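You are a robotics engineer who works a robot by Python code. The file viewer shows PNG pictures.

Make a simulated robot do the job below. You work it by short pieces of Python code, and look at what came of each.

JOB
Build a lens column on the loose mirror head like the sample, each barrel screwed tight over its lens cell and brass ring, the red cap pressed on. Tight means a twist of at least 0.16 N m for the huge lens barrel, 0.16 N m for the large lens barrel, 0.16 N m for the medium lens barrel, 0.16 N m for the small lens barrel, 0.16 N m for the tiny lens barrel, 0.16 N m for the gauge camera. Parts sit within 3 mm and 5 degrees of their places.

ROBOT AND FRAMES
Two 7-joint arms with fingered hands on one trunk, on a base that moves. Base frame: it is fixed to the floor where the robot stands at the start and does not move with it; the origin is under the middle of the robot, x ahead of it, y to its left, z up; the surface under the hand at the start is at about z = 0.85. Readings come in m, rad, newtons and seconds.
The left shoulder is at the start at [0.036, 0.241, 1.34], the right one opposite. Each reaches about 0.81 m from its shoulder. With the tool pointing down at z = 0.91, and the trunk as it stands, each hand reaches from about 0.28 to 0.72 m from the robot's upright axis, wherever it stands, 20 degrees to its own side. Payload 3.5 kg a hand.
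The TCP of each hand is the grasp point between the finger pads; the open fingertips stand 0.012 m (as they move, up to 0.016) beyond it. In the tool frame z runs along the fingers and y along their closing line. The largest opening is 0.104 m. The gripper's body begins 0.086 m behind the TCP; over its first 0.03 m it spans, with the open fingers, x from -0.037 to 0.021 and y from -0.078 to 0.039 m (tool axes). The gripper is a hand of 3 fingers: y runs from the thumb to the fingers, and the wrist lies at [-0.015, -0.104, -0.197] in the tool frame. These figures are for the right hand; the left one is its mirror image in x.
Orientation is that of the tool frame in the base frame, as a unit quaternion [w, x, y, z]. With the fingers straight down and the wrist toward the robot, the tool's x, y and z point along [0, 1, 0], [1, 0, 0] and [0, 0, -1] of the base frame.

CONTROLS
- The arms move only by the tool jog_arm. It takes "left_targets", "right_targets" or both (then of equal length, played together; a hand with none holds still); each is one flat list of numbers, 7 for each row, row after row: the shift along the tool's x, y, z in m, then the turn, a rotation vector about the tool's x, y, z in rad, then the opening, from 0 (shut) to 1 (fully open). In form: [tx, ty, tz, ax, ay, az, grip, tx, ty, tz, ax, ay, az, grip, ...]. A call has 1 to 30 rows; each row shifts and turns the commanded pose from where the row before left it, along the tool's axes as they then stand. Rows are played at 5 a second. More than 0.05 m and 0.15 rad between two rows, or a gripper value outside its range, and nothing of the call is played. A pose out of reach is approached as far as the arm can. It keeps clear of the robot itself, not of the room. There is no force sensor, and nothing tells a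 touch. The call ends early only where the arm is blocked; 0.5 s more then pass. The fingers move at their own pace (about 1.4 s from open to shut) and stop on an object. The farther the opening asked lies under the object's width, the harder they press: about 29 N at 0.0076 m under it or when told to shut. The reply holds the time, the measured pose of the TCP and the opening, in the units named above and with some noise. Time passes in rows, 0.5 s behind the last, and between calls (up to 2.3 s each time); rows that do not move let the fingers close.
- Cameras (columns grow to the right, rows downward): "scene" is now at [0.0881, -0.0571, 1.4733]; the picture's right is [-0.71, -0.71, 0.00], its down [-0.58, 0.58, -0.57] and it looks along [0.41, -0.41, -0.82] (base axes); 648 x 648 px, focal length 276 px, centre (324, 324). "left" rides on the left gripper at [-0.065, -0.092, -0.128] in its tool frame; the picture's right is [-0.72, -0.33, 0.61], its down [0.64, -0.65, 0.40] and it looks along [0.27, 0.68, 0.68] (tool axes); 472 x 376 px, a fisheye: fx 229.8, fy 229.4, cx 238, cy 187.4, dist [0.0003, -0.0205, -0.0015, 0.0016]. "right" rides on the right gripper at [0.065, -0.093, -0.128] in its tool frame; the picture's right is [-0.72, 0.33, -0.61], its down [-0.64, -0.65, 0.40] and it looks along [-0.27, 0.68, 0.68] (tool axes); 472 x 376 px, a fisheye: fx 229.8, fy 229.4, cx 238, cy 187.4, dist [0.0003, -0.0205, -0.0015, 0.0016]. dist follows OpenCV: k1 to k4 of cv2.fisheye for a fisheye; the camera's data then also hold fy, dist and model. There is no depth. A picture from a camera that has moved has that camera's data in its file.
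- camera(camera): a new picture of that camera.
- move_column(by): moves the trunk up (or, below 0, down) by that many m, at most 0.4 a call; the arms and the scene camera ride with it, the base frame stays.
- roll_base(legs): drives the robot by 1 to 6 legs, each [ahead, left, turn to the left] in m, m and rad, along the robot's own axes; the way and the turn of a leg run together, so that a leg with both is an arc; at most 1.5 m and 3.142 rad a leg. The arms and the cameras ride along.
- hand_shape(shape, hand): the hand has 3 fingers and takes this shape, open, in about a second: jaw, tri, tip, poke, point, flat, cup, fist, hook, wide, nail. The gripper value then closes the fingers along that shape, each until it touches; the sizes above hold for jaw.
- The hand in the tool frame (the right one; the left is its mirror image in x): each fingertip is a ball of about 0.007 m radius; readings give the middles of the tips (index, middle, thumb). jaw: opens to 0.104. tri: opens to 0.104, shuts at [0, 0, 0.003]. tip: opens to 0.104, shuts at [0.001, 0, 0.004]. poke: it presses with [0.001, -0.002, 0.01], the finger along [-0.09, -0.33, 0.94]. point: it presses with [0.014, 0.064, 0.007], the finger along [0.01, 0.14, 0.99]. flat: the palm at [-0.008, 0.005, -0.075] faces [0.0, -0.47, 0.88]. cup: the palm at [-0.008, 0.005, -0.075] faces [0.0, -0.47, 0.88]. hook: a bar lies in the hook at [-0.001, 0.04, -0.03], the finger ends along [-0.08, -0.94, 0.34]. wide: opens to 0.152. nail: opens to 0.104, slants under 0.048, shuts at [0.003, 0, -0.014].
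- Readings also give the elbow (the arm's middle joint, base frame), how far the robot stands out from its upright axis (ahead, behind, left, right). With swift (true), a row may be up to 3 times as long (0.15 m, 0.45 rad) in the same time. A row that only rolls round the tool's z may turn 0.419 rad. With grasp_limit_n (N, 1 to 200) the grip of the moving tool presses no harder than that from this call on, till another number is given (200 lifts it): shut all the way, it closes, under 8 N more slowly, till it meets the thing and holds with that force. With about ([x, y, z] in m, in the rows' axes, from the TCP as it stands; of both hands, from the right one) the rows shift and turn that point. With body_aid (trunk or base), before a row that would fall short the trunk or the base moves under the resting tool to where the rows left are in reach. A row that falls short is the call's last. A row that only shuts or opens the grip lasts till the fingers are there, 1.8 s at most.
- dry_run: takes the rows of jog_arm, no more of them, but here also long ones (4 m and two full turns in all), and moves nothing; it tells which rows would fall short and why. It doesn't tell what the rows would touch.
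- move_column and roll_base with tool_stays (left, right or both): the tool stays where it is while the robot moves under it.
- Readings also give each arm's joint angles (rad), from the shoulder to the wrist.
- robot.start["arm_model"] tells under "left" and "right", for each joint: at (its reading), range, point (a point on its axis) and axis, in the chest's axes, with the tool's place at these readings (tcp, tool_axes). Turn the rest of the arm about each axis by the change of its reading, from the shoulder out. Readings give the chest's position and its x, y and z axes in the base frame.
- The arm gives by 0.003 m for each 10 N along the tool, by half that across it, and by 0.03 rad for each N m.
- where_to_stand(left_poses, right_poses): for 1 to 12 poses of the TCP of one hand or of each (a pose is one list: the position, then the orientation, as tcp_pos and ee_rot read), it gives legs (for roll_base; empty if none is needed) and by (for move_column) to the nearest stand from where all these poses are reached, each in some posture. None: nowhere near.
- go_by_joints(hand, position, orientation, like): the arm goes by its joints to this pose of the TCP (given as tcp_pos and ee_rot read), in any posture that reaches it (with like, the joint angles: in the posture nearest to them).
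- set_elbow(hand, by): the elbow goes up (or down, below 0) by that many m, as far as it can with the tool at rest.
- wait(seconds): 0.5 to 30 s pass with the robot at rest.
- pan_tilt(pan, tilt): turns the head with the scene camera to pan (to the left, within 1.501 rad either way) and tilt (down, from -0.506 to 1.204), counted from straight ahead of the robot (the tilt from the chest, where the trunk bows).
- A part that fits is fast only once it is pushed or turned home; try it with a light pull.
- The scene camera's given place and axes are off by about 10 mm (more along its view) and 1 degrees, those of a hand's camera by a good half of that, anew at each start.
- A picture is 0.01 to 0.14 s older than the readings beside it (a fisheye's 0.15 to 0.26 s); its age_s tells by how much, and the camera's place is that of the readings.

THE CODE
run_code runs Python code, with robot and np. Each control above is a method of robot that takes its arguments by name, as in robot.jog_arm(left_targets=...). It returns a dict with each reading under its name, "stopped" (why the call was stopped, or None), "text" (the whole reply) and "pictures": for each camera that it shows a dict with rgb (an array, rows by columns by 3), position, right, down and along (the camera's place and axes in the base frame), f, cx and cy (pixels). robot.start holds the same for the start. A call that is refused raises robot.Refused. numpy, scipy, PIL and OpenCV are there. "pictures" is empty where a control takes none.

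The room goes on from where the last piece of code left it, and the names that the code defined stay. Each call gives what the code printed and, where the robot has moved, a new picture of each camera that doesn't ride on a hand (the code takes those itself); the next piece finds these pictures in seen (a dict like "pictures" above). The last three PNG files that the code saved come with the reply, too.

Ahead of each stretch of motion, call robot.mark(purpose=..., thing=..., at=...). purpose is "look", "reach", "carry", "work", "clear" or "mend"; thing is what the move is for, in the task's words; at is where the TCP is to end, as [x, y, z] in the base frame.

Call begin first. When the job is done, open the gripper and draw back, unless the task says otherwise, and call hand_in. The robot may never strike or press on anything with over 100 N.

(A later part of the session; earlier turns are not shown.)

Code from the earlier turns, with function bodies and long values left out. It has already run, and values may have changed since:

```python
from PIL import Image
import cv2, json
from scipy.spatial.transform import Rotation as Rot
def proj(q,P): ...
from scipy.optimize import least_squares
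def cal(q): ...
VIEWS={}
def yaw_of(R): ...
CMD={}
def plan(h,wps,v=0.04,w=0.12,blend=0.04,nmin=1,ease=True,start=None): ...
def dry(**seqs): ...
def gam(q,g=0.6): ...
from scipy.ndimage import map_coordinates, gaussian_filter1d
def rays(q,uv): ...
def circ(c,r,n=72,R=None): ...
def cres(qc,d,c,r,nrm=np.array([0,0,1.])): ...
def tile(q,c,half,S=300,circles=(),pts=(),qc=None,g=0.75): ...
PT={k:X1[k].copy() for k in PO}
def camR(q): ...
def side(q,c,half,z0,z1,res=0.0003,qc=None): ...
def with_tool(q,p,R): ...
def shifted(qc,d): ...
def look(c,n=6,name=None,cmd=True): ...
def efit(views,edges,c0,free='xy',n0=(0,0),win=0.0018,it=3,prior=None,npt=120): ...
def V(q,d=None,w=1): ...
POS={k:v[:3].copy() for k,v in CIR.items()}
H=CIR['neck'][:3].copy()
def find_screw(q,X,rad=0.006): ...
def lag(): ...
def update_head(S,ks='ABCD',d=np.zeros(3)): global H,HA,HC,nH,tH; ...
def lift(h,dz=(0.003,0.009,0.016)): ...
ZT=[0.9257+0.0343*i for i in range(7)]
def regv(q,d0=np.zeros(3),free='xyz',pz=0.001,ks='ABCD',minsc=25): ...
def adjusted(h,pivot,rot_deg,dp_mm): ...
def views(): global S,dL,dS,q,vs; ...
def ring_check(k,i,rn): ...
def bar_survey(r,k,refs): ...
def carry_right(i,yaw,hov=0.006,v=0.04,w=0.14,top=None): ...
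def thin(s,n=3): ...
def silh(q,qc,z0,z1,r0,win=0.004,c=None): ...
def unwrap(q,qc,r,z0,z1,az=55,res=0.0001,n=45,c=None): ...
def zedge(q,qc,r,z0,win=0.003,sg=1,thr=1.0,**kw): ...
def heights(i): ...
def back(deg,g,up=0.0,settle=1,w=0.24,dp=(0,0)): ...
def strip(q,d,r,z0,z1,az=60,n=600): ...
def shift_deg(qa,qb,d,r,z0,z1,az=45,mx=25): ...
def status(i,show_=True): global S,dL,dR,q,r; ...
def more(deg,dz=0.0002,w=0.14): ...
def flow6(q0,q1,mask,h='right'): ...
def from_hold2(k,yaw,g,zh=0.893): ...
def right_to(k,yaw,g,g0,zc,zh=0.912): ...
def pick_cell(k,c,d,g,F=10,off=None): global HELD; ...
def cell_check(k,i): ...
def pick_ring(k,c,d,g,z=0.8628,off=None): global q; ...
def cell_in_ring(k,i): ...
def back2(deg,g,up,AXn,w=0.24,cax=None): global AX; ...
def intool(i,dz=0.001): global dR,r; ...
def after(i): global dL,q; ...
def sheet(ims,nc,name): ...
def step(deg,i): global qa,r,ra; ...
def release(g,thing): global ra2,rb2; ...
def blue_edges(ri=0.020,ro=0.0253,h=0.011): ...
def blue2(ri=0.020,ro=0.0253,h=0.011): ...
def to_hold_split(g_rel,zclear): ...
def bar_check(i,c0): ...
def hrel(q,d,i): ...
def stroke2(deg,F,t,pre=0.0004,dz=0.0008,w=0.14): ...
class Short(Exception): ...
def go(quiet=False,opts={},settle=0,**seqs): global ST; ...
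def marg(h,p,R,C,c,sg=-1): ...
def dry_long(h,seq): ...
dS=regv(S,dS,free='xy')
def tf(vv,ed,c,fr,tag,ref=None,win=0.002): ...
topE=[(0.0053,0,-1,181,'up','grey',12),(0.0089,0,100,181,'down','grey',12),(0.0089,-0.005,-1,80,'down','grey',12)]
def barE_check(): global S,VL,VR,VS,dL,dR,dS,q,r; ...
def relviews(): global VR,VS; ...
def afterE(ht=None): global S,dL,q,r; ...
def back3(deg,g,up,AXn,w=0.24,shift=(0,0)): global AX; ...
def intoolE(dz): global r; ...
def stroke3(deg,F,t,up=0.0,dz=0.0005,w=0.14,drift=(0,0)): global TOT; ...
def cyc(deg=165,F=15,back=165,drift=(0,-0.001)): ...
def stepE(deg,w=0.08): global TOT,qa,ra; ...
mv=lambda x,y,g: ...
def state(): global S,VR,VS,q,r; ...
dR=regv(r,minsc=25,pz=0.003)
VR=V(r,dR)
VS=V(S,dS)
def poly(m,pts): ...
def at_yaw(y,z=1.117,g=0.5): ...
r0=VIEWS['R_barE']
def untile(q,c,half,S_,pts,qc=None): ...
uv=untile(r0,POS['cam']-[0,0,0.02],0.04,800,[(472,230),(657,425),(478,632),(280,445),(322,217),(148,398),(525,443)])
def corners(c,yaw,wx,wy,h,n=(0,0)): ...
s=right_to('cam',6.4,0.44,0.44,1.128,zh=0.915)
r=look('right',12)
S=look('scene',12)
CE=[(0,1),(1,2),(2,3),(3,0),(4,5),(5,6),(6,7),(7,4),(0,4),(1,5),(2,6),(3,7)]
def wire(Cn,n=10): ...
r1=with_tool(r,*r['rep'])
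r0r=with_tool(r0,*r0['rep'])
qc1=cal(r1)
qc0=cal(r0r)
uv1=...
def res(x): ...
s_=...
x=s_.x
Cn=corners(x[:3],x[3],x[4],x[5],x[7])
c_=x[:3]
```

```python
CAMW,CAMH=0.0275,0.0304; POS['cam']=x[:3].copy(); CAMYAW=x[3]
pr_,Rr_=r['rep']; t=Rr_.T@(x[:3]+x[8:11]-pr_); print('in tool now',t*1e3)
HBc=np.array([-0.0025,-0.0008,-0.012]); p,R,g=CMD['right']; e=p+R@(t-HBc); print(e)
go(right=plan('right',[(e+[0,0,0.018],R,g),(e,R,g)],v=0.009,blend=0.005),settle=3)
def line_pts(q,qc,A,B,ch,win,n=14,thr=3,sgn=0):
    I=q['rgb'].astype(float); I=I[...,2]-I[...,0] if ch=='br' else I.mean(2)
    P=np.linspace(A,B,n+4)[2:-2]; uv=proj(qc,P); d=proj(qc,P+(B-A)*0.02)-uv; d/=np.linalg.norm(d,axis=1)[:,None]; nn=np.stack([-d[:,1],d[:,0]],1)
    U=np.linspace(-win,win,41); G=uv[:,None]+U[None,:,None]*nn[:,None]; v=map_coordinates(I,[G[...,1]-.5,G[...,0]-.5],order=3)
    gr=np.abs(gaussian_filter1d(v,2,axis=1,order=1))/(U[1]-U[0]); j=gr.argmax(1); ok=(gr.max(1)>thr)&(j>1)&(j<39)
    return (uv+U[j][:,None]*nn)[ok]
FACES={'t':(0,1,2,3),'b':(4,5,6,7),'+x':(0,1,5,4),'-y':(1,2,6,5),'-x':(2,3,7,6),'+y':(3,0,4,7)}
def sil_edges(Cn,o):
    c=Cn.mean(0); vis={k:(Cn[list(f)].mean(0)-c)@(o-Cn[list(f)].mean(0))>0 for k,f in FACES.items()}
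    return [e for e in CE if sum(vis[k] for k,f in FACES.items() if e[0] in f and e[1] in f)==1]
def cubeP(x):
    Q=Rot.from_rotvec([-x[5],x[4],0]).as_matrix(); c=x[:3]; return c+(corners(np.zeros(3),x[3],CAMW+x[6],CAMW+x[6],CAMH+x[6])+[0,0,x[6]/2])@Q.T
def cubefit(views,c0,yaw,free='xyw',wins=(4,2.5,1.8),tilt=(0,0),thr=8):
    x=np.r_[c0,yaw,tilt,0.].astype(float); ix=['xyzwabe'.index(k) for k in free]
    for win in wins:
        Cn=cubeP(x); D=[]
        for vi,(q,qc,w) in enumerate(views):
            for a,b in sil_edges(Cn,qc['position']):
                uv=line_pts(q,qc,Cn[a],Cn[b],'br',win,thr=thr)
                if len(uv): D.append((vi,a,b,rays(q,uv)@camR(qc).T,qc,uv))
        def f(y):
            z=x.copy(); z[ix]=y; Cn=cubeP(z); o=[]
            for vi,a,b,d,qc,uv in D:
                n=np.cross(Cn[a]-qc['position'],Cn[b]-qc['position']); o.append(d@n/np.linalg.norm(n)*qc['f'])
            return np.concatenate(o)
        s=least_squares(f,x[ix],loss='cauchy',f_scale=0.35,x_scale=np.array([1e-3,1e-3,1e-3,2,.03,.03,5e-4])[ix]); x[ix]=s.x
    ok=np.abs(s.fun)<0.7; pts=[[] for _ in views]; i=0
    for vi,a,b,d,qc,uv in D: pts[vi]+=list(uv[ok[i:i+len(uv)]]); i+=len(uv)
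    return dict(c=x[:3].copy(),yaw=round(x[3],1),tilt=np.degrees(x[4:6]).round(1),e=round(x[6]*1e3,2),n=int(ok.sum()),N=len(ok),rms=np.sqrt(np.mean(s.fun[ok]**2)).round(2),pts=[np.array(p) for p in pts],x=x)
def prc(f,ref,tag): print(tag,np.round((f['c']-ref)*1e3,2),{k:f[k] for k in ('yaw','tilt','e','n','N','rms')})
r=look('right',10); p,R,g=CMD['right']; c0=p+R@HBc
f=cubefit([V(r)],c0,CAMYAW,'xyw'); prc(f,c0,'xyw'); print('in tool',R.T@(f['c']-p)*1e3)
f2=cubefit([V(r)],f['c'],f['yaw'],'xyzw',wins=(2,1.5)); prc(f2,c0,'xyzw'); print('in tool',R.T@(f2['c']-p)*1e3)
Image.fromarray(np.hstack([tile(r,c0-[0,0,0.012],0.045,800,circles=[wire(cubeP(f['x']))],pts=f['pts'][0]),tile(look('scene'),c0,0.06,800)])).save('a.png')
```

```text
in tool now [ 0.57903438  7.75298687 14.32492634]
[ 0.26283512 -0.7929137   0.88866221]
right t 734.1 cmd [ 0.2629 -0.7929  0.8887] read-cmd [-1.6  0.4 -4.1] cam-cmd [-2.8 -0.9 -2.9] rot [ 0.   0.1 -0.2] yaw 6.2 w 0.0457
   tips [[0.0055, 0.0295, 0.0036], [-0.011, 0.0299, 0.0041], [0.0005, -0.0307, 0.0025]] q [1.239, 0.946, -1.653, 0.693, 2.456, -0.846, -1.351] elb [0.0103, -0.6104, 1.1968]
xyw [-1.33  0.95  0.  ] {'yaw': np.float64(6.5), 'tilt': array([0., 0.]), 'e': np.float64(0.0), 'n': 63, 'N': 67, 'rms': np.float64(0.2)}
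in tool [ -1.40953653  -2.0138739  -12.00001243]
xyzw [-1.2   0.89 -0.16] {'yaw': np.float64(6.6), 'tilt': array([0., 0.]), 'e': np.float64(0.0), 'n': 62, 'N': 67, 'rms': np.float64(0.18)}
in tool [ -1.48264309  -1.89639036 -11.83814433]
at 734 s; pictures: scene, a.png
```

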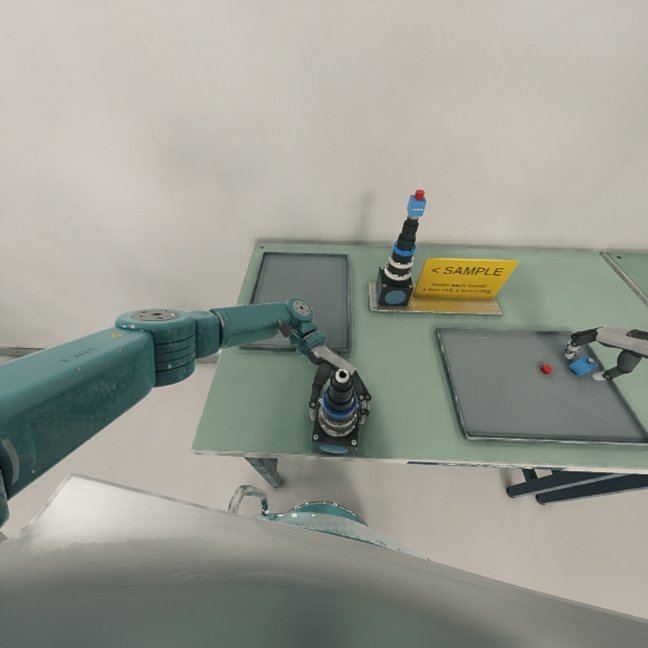

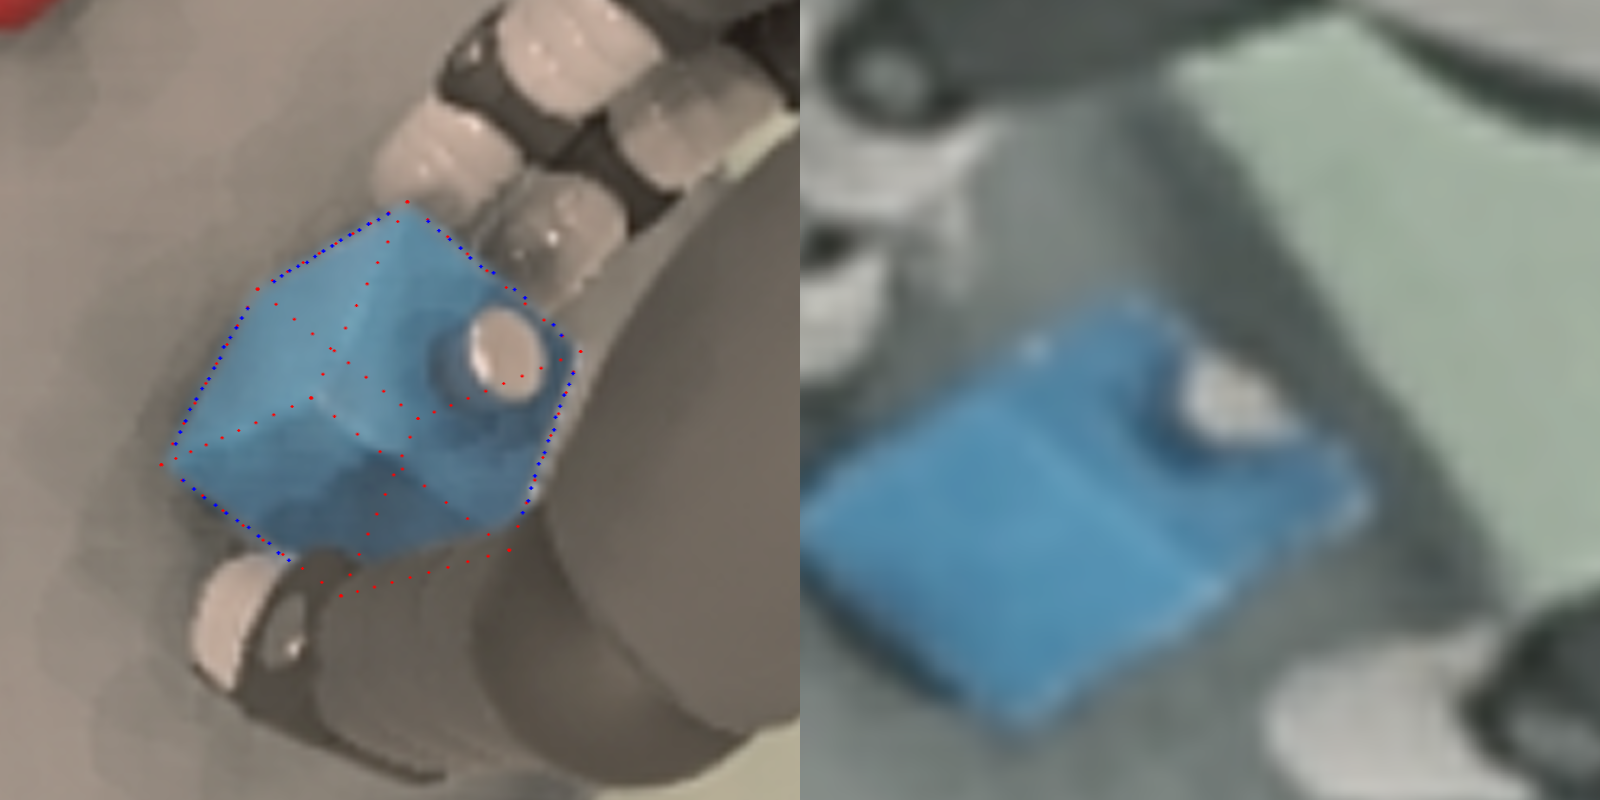

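```python
p,R,g=CMD['right']; p=p+R@np.array([0.0009,-0.0012,0])
go(right=[(p,R,g),(p,R,g),(p,R,0.0)],opts=dict(grasp_limit_n=14),settle=1)
robot.mark(purpose="carry",thing="gauge camera",at=[float(H[0]),float(H[1]),1.123])
r=lift('right',(0.003,0.010,0.020)); p,R,g=CMD['right']; c0=p+R@HBc
f=cubefit([V(r)],c0,CAMYAW,'xyw'); prc(f,c0,'xyw'); print('in tool',R.T@(f['c']-p)*1e3)
f2=cubefit([V(r)],f['c'],f['yaw'],'xyzwab',wins=(2,1.5)); prc(f2,c0,'xyzwab'); print('in tool',R.T@(f2['c']-p)*1e3)
Image.fromarray(np.hstack([tile(r,c0-[0,0,0.012],0.045,640,circles=[wire(cubeP(f2['x']))],pts=f2['pts'][0]),tile(look('scene',12),c0-[0,0,.015],0.06,640),tile(look('left',12),c0-[0,0,.02],0.05,640)])).save('a.png')
```

```text
right t 736.3 cmd [ 0.2616 -0.7921  0.8887] read-cmd [-2.4 -1.2 -3.7] cam-cmd [-2.1 -1.3 -3. ] rot [ 0.02 -0.01 -0.28] yaw 6.1 w 0.0236
   tips [[0.0057, 0.0183, 0.0045], [-0.012, 0.0175, 0.0037], [0.0003, -0.0207, 0.002]] q [1.237, 0.955, -1.655, 0.709, 2.452, -0.841, -1.347] elb [0.0065, -0.6136, 1.1973]
right t 737.4 cmd [ 0.2616 -0.7921  0.9087] read-cmd [-2.9 -0.8 -3.1] cam-cmd [-2.6 -3.4 -2.2] rot [ 0.01  0.09 -0.29] yaw 6.1 w 0.0232
   tips [[0.0057, 0.0183, 0.0045], [-0.012, 0.0175, 0.0037], [0.0003, -0.0207, 0.002]] q [1.288, 1.002, -1.667, 0.789, 2.405, -0.841, -1.281] elb [-0.0047, -0.6185, 1.2112]
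xyw [-3.25  0.14  0.  ] {'yaw': np.float64(2.9), 'tilt': array([0., 0.]), 'e': np.float64(0.0), 'n': 52, 'N': 56, 'rms': np.float64(0.22)}
in tool [ -2.00101116  -4.0099953  -11.99998862]
xyzwab [-3.22  0.   -0.04] {'yaw': np.float64(3.2), 'tilt': array([-0.1, -0.3]), 'e': np.float64(0.0), 'n': 53, 'N': 56, 'rms': np.float64(0.22)}
in tool [ -2.13848791  -3.99497928 -11.95793751]
at 737 s; pictures: scene, a.png
```

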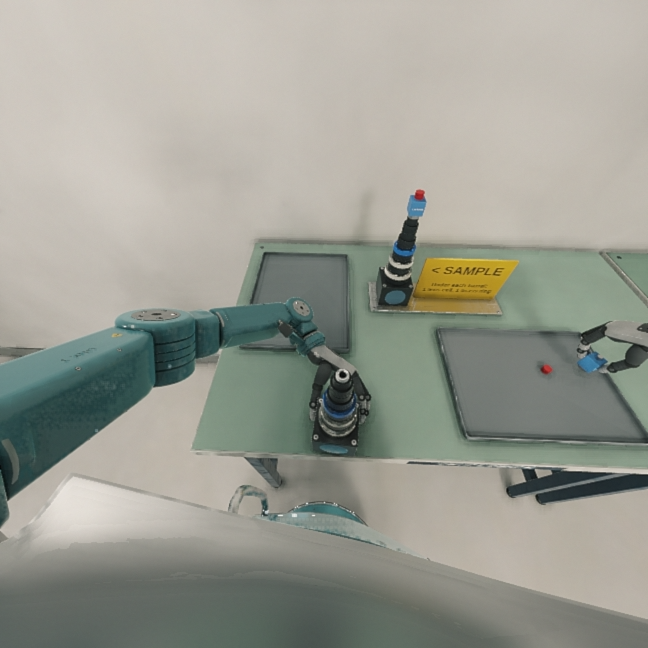

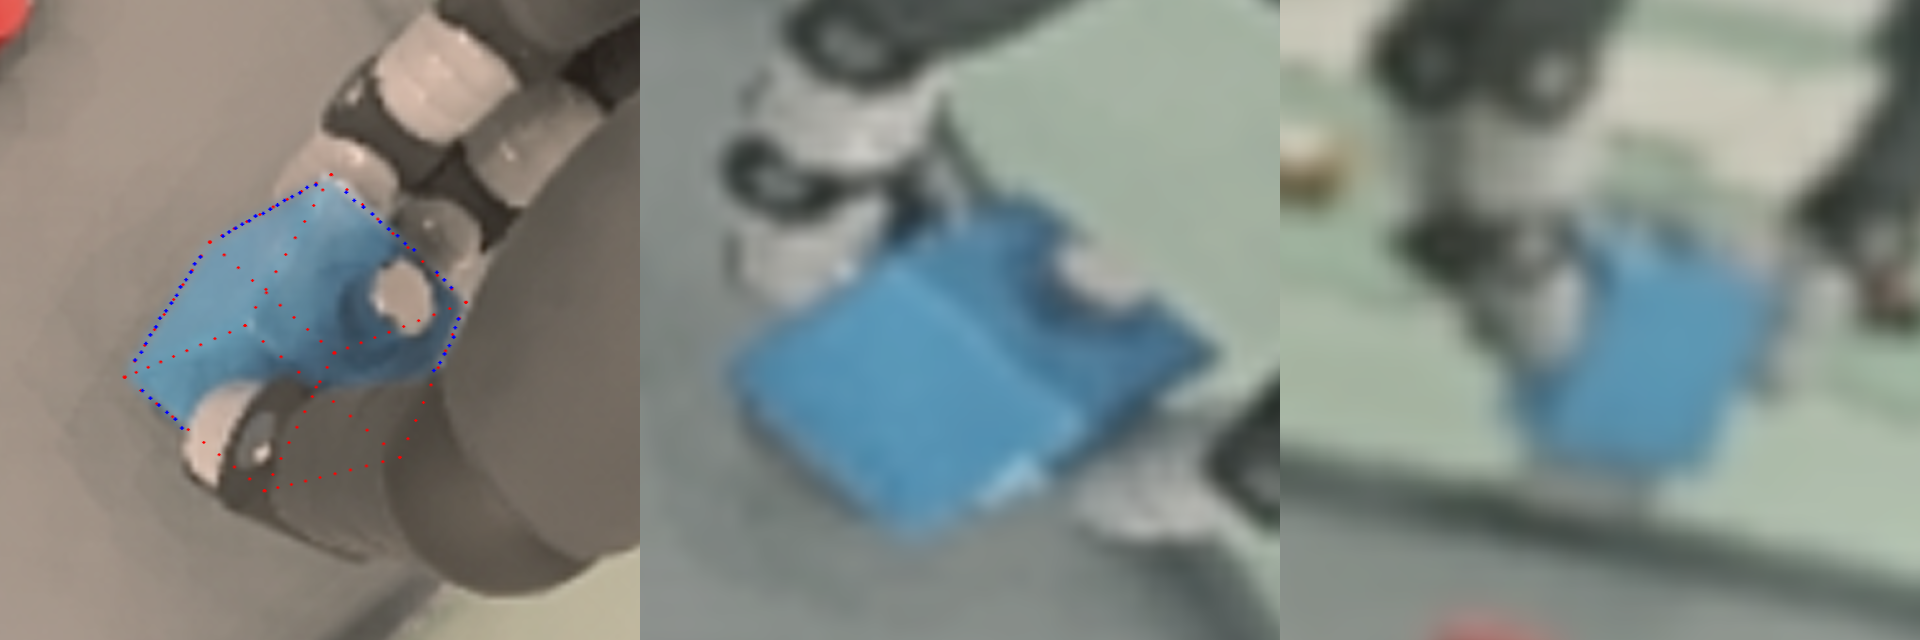

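```python
HB=np.array([-0.0021,-0.0036,-0.012]); update_head(VIEWS['S_E'],'ACD',dS); T=np.array([H[0],H[1],ZT[5]])
fE=tf([V(VIEWS['S_E'],dS)],topE,T,'xy','neck E in scene')
s=carry_right(5,159,top=1.1445); s=[(a+np.array([0.0015,0.0008,0])*(i+1)/len(s),b,c) for i,(a,b,c) in enumerate(s)]; print(len(s)); dry(right=s)
print(np.round([np.r_[x[0],yaw_of(x[1])] for x in s[::2]],3))
go(right=s,settle=3)
def cam_check(c0=None,show_=True):
    global r,S,dR,VR,VS,fcb
    r=look('right',12); S=look('scene',12); dR=regv(r,minsc=25,pz=0.003); p,R,g=CMD['right']
    VR=V(r,dR); VS=V(S,dS); c0=p+R@HB-dR; yw=yaw_of(R)-3.3
    fh=cubefit([VR],c0,yw,'xyzwab'); prc(fh,T,'cube R'); print('   in tool',np.round(R.T@(fh['c']+dR-p)*1e3,1))
    fs=cubefit([VS],fh['c'],fh['yaw'],'xyw',wins=(3,2,1.5)); prc(fs,T,'cube S')
    fcb=cubefit([VR,VS],fs['c']/2+fh['c']/2,fh['yaw'],'xyzwab',wins=(3,2,1.5)); prc(fcb,T,'cube RS')
    for v,nm in ((VR,'R'),(VS,'S')):
        tf([v],[(0.0253,-0.011,-1,70,'down','blue',6)],np.r_[H[:2],ZT[3]-0.0087],'xy','blue '+nm,win=0.003)
        tf([v],[(0.0089,-0.005,-1,70,'down','grey',12)],T,'xy','neck foot '+nm,win=0.002)
    Cn=cubeP(fcb['x'])
    sheet([tile(v[0],T+[0,0,.015],0.045,800,circles=[wire(Cn),circ(T-[0,0,.005],0.0089,30),circ(fcb['c']-[0,0,.0396],0.012,40)],qc=v[1],pts=pt) for v,pt in zip((VR,VS),fcb['pts'])],2,'a.png')
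cam_check()
```

```text
head [ 0.3236 -0.2272  0.9215] yaw -27.4 ['A', 'C', 'D'] res 0.17
neck E in scene [ 0.17 -0.14  0.  ] tilt [0. 0.] bias 0.0 dr 0.0 n 226 rms 0.25
24
24 rows: every row is in reach
[[  0.262  -0.792   0.913   6.4  ]
 [  0.263  -0.784   0.967   8.295]
 [  0.269  -0.721   1.009  22.515]
 [  0.276  -0.657   1.05   37.07 ]
 [  0.283  -0.593   1.091  51.624]
 [  0.289  -0.529   1.132  66.179]
 [  0.296  -0.466   1.145  81.269]
 [  0.302  -0.405   1.145  96.586]
 [  0.309  -0.343   1.145 111.902]
 [  0.315  -0.283   1.145 127.218]
 [  0.319  -0.248   1.145 142.535]
 [  0.321  -0.227   1.138 156.32 ]]
right t 742.9 cmd [ 0.321  -0.2271  1.1325] read-cmd [-1.8 -0.8 -0.6] cam-cmd [-1.9 -2.4  0.2] rot [ 0.3  -0.24 -0.29] yaw 158.7 w 0.023
   tips [[0.0057, 0.0183, 0.0045], [-0.012, 0.0175, 0.0037], [0.0003, -0.0207, 0.002]] q [1.763, 0.033, -1.529, 1.545, 2.321, -1.745, -1.733] elb [0.2382, -0.4681, 1.3128]
right reg [ 2.7   1.07 -0.53] 0.09 {'A': (24, 72), 'B': (24, 56), 'C': (24, 37), 'D': (0, 2)}
cube R [-0.65 -0.88 48.25] {'yaw': np.float64(154.4), 'tilt': array([ 0.5, -0.9]), 'e': np.float64(0.0), 'n': 50, 'N': 55, 'rms': np.float64(0.21)}
   in tool [ -1.8  -4.3 -12.4]
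cube S [ 26.9  -13.76  48.25] {'yaw': np.float64(148.5), 'tilt': array([0., 0.]), 'e': np.float64(0.0), 'n': 7, 'N': 7, 'rms': np.float64(0.19)}
cube RS [ 1.98  0.14 46.26] {'yaw': np.float64(147.9), 'tilt': array([-23.9,  15.9]), 'e': np.float64(0.0), 'n': 35, 'N': 39, 'rms': np.float64(0.25)}
blue R [ -0.14   0.57 -77.3 ] tilt [0. 0.] bias 0.0 dr 0.0 n 45 rms 0.22
neck foot R [0.2  1.45 0.  ] tilt [0. 0.] bias 0.0 dr 0.0 n 46 rms 0.29
blue S [-5.80e-01  5.00e-02 -7.73e+01] tilt [0. 0.] bias 0.0 dr 0.0 n 45 rms 0.19
neck foot S failed need at least one array to concatenate
at 743 s; pictures: scene, a.png
```

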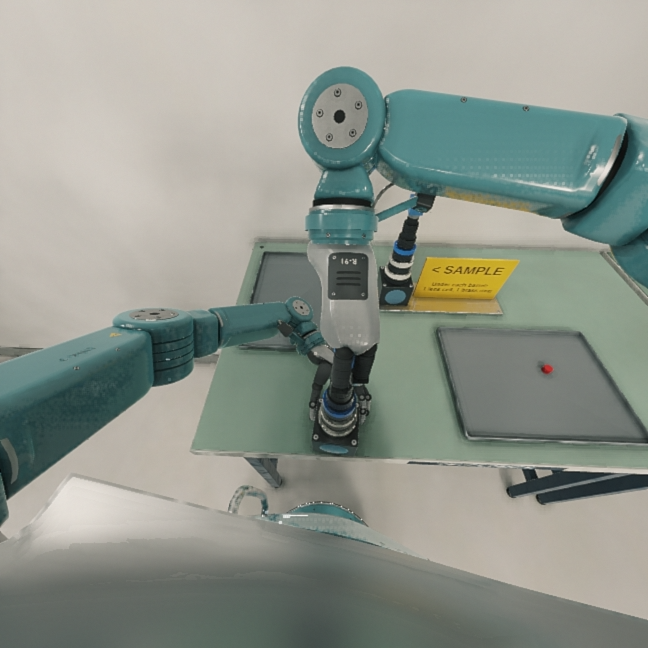

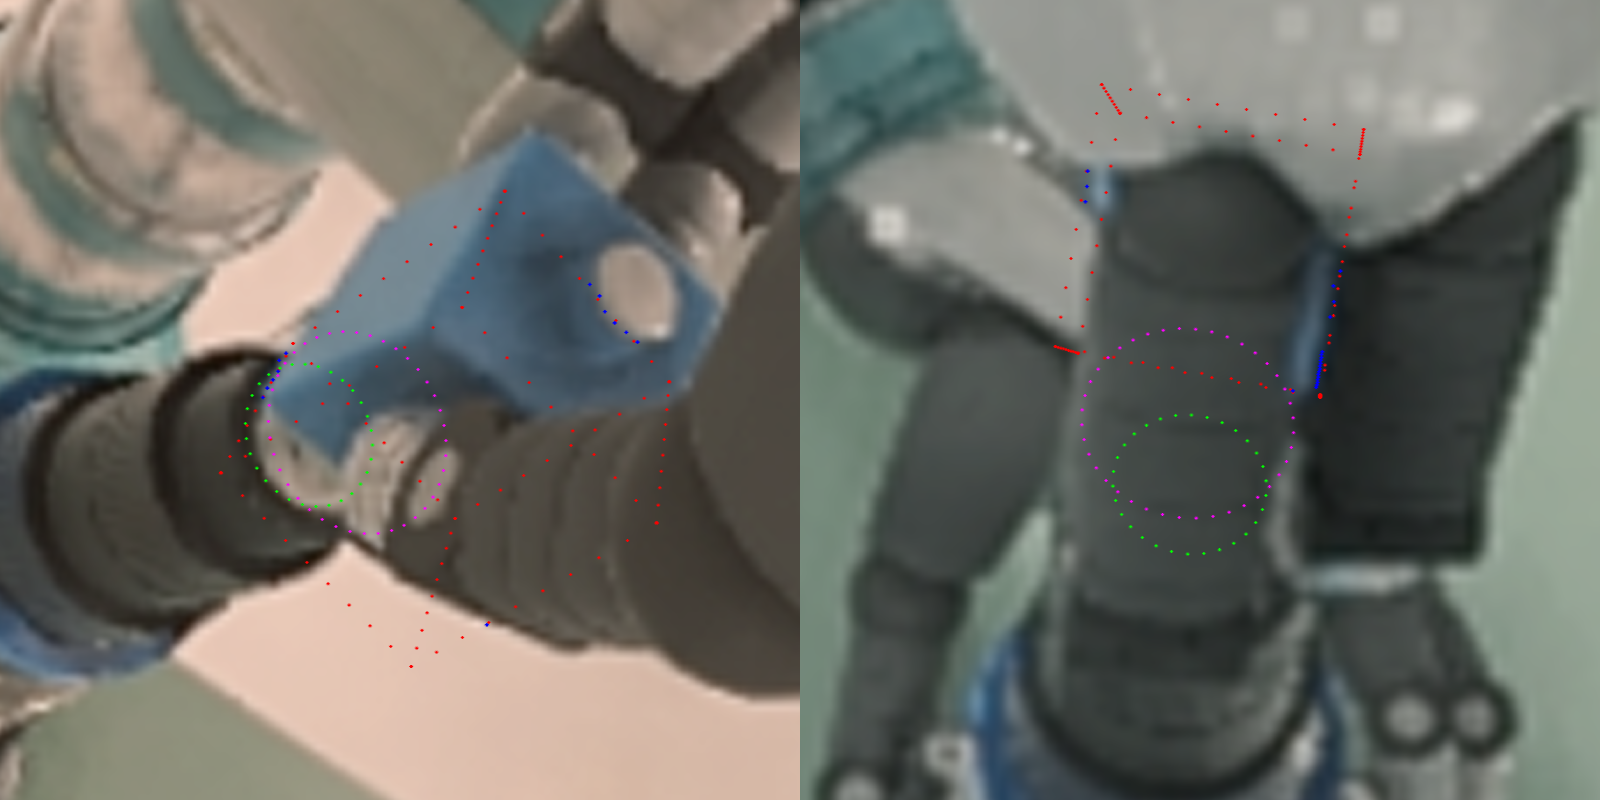

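```python
def regcol(r,d0,rot=False,neck=True):
    """hand camera registered on screws, blue collar and the top neck"""
    qc=cal(r); it=[]
    for k in 'ABCD':
        u,n,sc=find_screw(r,PT['scr'+k]+d0,0.004)
        if n>=14 and sc>25: it.append((PT['scr'+k],u))
    E=[]
    for ed,c,w in (((0.0089,-0.005,-1,70,'down','grey',12),T+[0.0002,-0.0001,0.0003],1),):
        f=efit([V(r,d0)],[ed],c,'xy',win=0.002); E.append((c+[0,0,ed[1]],ed[0],rays(r,f['pts'][0])))
    def fn(d):
        q2=shifted(qc,d); return np.concatenate([(proj(q2,P)-u)*2 for P,u in it]+[cres(q2,D,c,rr)*0.6 for c,rr,D in E])
    s=least_squares(fn,d0,x_scale=1e-3); print('regcol',np.round(s.x*1e3,2),'screw res',np.round(s.fun[:2*len(it)]/2,2),'neck rms %.2f'%np.sqrt(np.mean((s.fun[2*len(it):]/0.6)**2))); return s.x
dR2=regcol(r,dR); VR=V(r,dR2); p,R,g=CMD['right']
fh=cubefit([VR],p+R@HB-dR2,155,'xyzwab'); prc(fh,T,'cube R'); print('   in tool',np.round(R.T@(fh['c']+dR2-p)*1e3,1))
fe=cubefit([VR],fh['c'],fh['yaw'],'xywe',wins=(2,1.5)); prc(fe,T,'cube R e')
dS1=regv(S,dS,free='xy'); VS=V(S,dS1)
ray=fh['c']-VR[1]['position']; ray/=np.linalg.norm(ray); print(ray)
ims=[]
for k in (0,0.002,0.004):
    x_=fh['x'].copy(); x_[:3]+=k*ray; x_[6]=CAMW*k/0.16
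    ims.append(tile(S,T+[0,0,.033],0.028,620,circles=[wire(cubeP(x_),20)],qc=VS[1]))
ims.append(tile(S,T+[0,0,.033],0.028,620,qc=VS[1]))
ims.append(tile(r,T+[0,0,.02],0.04,620,circles=[wire(cubeP(fh['x']),20),circ(T-[0,0,.0047],0.0089,30),circ(fh['c']+[0,0,.008],0.005,30)],qc=VR[1]))
ims.append(tile(r,T+[0,0,.0],0.025,620,qc=VR[1]))
sheet(ims,3,'a.png')
```

```text
regcol [3.44 0.77 2.45] screw res [ 0.19  0.59  0.05  0.16  0.36 -0.03] neck rms 0.36
cube R [-1.4  -0.55 45.25] {'yaw': np.float64(154.4), 'tilt': array([ 0.4, -0.9]), 'e': np.float64(0.0), 'n': 50, 'N': 55, 'rms': np.float64(0.22)}
   in tool [ -1.8  -4.3 -12.4]
cube R e [-1.56 -0.21 45.25] {'yaw': np.float64(154.8), 'tilt': array([0., 0.]), 'e': np.float64(-0.05), 'n': 50, 'N': 55, 'rms': np.float64(0.22)}
scene reg [0.63 0.01 0.  ] 0.13 {'A': (22, 34), 'B': (13, 8), 'C': (24, 52), 'D': (24, 52)}
[-0.37342078  0.57132871 -0.73084911]
at 743 s; pictures: a.png
```

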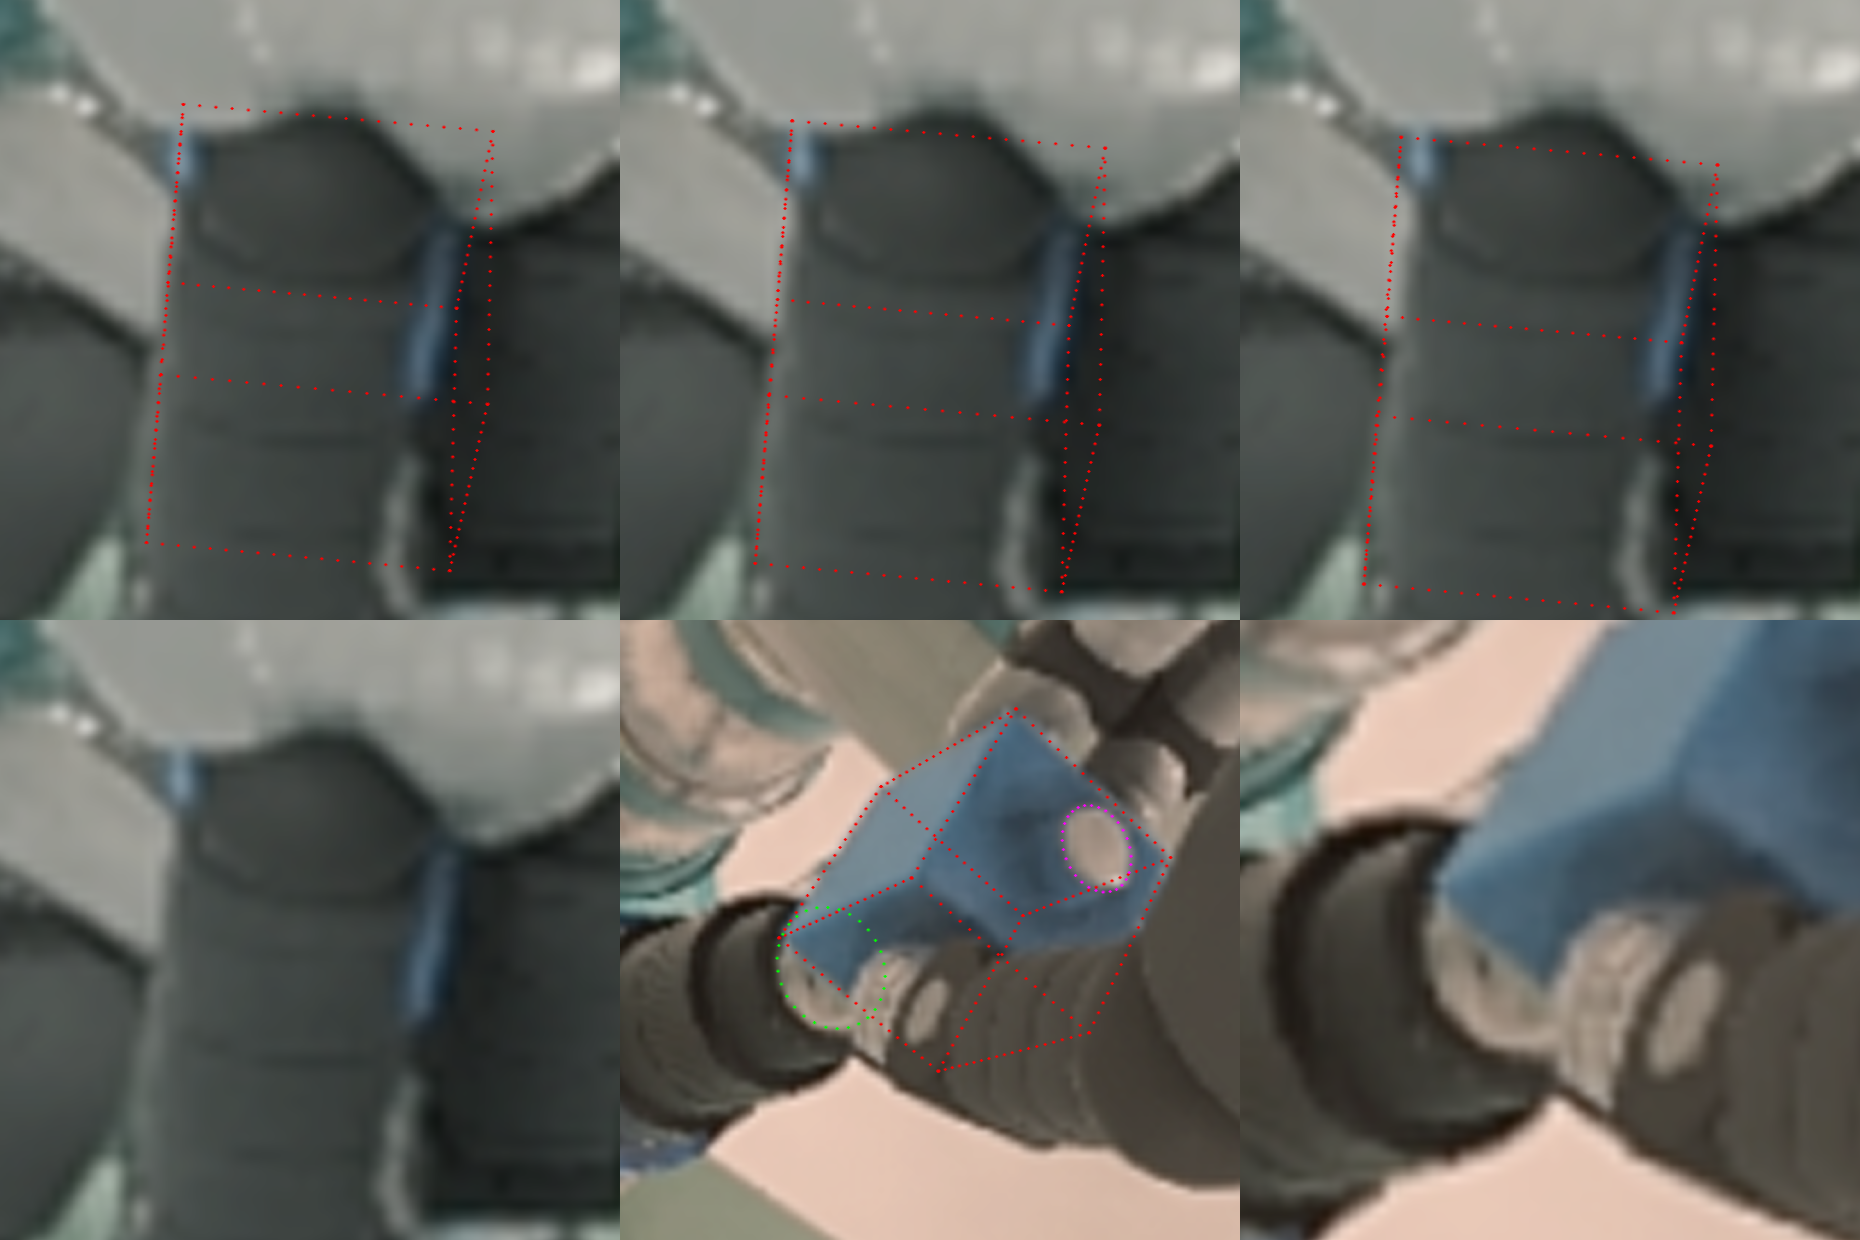

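```python
CAMW,CAMH=0.02785,0.0308
def cam_rel(fresh=True,yaw_off=-4,draw=True):
    global r,S,dR,VR,VS,fh
    if fresh: r=look('right',12); S=look('scene',12)
    p,R,g=CMD['right']; Rr=r['rep'][1]; r=with_tool(r,p,Rr)
    dR=regv(r,minsc=25,pz=0.003); dR=regcol(r,dR); VR=V(r,dR); VS=V(S,regv(S,dS,free='xy'))
    fh=cubefit([VR],p+Rr@HB-dR,yaw_of(R)+yaw_off,'xyzwab'); prc(fh,T,'cube R'); print('   in tool',np.round(Rr.T@(fh['c']+dR-p)*1e3,1))
    n=np.r_[np.radians(fh['tilt']),1]; print('   foot',np.round((fh['c']-0.0396*n-T)*1e3,2))
    if draw: sheet([tile(v[0],T+[0,0,.02],0.04,700,circles=[wire(cubeP(fh['x']),20),circ(T-[0,0,.0047],0.0089,30)],qc=v[1]) for v in (VR,VS)],2,'a.png')
    return fh
fh=cam_rel(False)
tf([VR],[(0.0089,-0.005,-1,70,'down','grey',12)],T,'xy','neck foot'); tf([VR],[(0.0253,-0.011,-1,70,'down','blue',6)],np.r_[H[:2],ZT[3]-0.0087],'xy','blue')
```

```text
right reg [ 3.55  2.15 -0.57] 0.05 {'A': (24, 70), 'B': (24, 57), 'C': (24, 36), 'D': (0, 2)}
regcol [3.63 1.75 1.33] screw res [ 0.06  0.08 -0.   -0.1   0.1  -0.35] neck rms 0.29
scene reg [0.63 0.01 0.  ] 0.13 {'A': (22, 34), 'B': (13, 8), 'C': (24, 52), 'D': (24, 52)}
cube R [-2.36 -0.52 44.97] {'yaw': np.float64(154.1), 'tilt': array([ 0.2, -1.3]), 'e': np.float64(0.0), 'n': 50, 'N': 55, 'rms': np.float64(0.22)}
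   in tool [ -2.5  -3.2 -11. ]
   foot [-2.5   0.38  5.37]
neck foot [-0.01  0.01  0.  ] tilt [0. 0.] bias 0.0 dr 0.0 n 46 rms 0.29
blue [-2.50e-01  1.00e-02 -7.73e+01] tilt [0. 0.] bias 0.0 dr 0.0 n 44 rms 0.19
at 743 s; pictures: a.png
```

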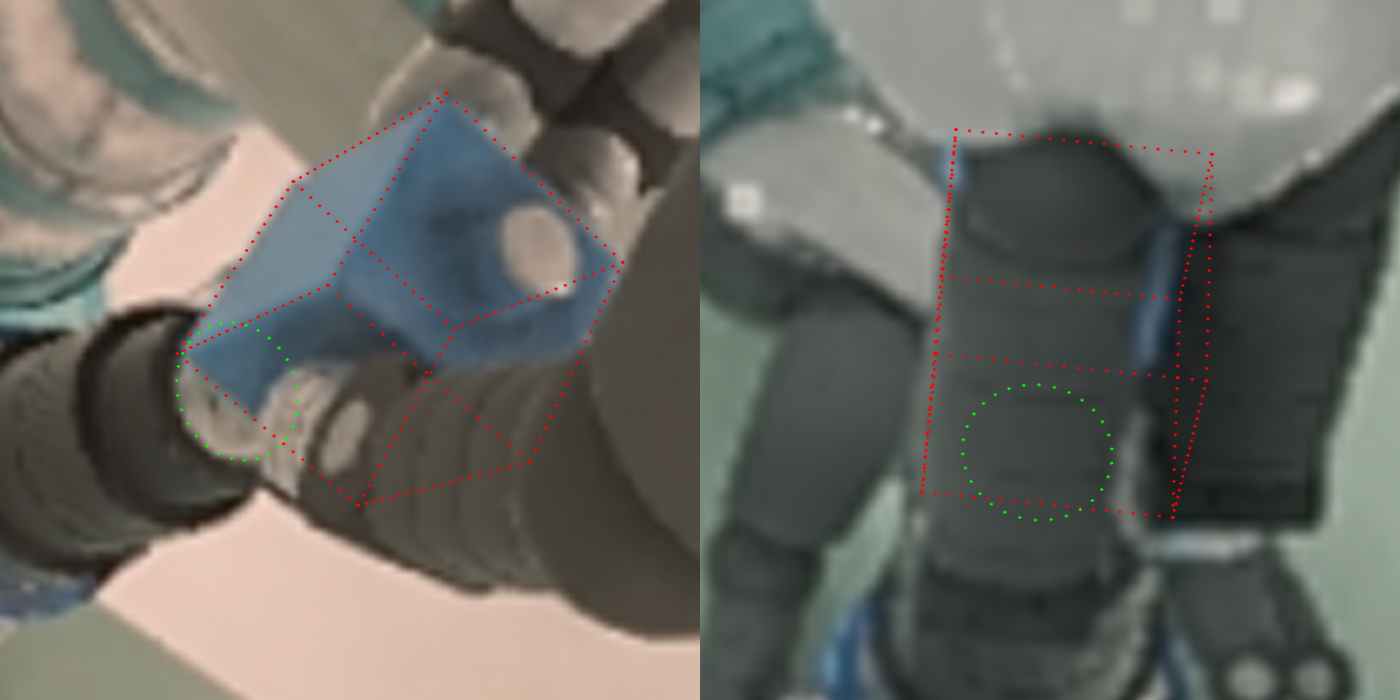

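```python
CAMW,CAMH=0.028,0.031; HB=np.array([-0.0028,-0.0027,-0.0104])
p,R=adjusted('right',T+np.array([-0.0028,0.0005,0.005])+dR,[-0.5,0.2],[3.0,-0.6,-2.2])
go(right=[(p,R,0.0)],settle=3); fh=cam_rel()
```

```text
right t 744.2 cmd [ 0.324  -0.2274  1.1303] read-cmd [-0.7 -0.2 -1.4] cam-cmd [-2.3 -0.9 -0. ] rot [ 0.43 -0.22 -0.32] yaw 158.7 w 0.0214
   tips [[0.0052, 0.0169, 0.0037], [-0.0103, 0.0168, 0.0034], [-0.0012, -0.0213, 0.0026]] q [1.759, 0.021, -1.534, 1.527, 2.316, -1.752, -1.738] elb [0.2442, -0.4621, 1.3135]
right reg [3.72 2.16 0.71] 0.07 {'A': (24, 79), 'B': (24, 58), 'C': (24, 53), 'D': (0, 1)}
regcol [3.34 1.97 0.5 ] screw res [-0.24 -0.28 -0.01 -0.19 -0.1  -0.32] neck rms 0.38
scene reg [ 0.62 -0.03  0.  ] 0.14 {'A': (22, 33), 'B': (13, 6), 'C': (24, 54), 'D': (24, 52)}
cube R [ 1.15 -1.23 43.71] {'yaw': np.float64(154.1), 'tilt': array([ 0.5, -1.6]), 'e': np.float64(0.0), 'n': 51, 'N': 55, 'rms': np.float64(0.21)}
   in tool [ -2.4  -3.4 -11.1]
   foot [ 0.81 -0.12  4.11]
at 744 s; pictures: scene, a.png
```

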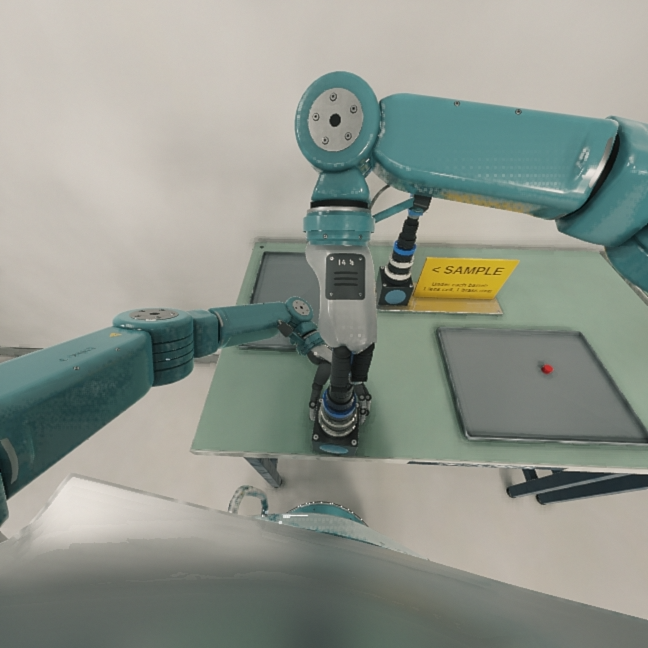

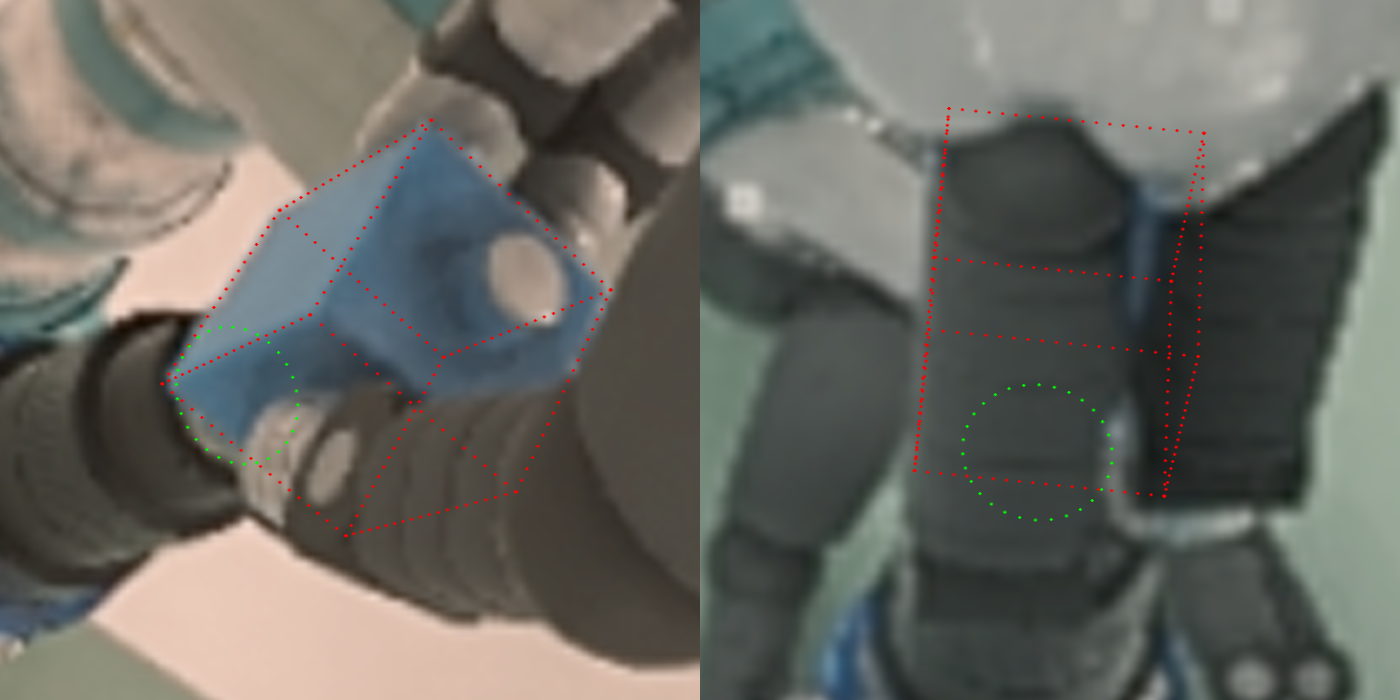

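```python
d_=np.array([3.6,2.07,1.5])*1e-3; VR=V(r,d_)
print('R body',silh(r,VR[1],1.081,1.088,0.0117,0.003),'skirt',silh(r,VR[1],1.062,1.074,0.016,0.003),'D skirt',silh(r,VR[1],1.028,1.04,0.0196,0.003))
tf([VR],[(0.0253,-0.011,-1,70,'down','blue',6)],np.r_[H[:2],ZT[3]-0.0087],'xy','blue R')
tf([VR],[(0.0089,-0.005,-1,70,'down','grey',12)],T,'xy','neck foot')
p,R,g=CMD['right']; fh=cubefit([VR],p+R@HB-d_,155,'xyzwab'); prc(fh,T,'cube R')
f3=cubefit([VR],fh['c'],fh['yaw'],'xyzw',tilt=(0.004,-0.01)); prc(f3,T,'cube R fixed tilt')
pg=tf([VR],[(0.0048,0,-1,181,'up','blue',5)],fh['c']+[0,0,.008],'xyr','peg')
Image.fromarray(np.hstack([side(r,H,0.04,1.05,1.16,0.00013,qc=VR[1]),side(S,H,0.04,1.05,1.16,0.00013,qc=VS[1]),side(VIEWS['S_E'],H,0.04,1.05,1.16,0.00013,qc=VS[1] if False else V(VIEWS['S_E'],dS)[1])])).save('a.png')
```

```text
R body (np.float64(0.0), np.float64(13.65), array([0.84, 0.54])) skirt (np.float64(0.11), np.float64(16.11), array([0.84, 0.54])) D skirt (np.float64(0.82), np.float64(20.58), array([0.84, 0.54]))
blue R [ -0.32  -0.28 -77.3 ] tilt [0. 0.] bias 0.0 dr 0.0 n 43 rms 0.14
neck foot [-0.11 -0.82  0.  ] tilt [0. 0.] bias 0.0 dr 0.0 n 39 rms 0.29
cube R [ 0.89 -1.3  42.71] {'yaw': np.float64(154.2), 'tilt': array([ 0.5, -1.6]), 'e': np.float64(0.0), 'n': 52, 'N': 55, 'rms': np.float64(0.23)}
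cube R fixed tilt [ 0.62 -0.65 42.28] {'yaw': np.float64(154.7), 'tilt': array([ 0.2, -0.6]), 'e': np.float64(0.0), 'n': 50, 'N': 55, 'rms': np.float64(0.21)}
peg [ 0.17 -4.85 50.71] tilt [0. 0.] bias 0.0 dr 1.76 n 33 rms 0.34
at 744 s; pictures: a.png
```

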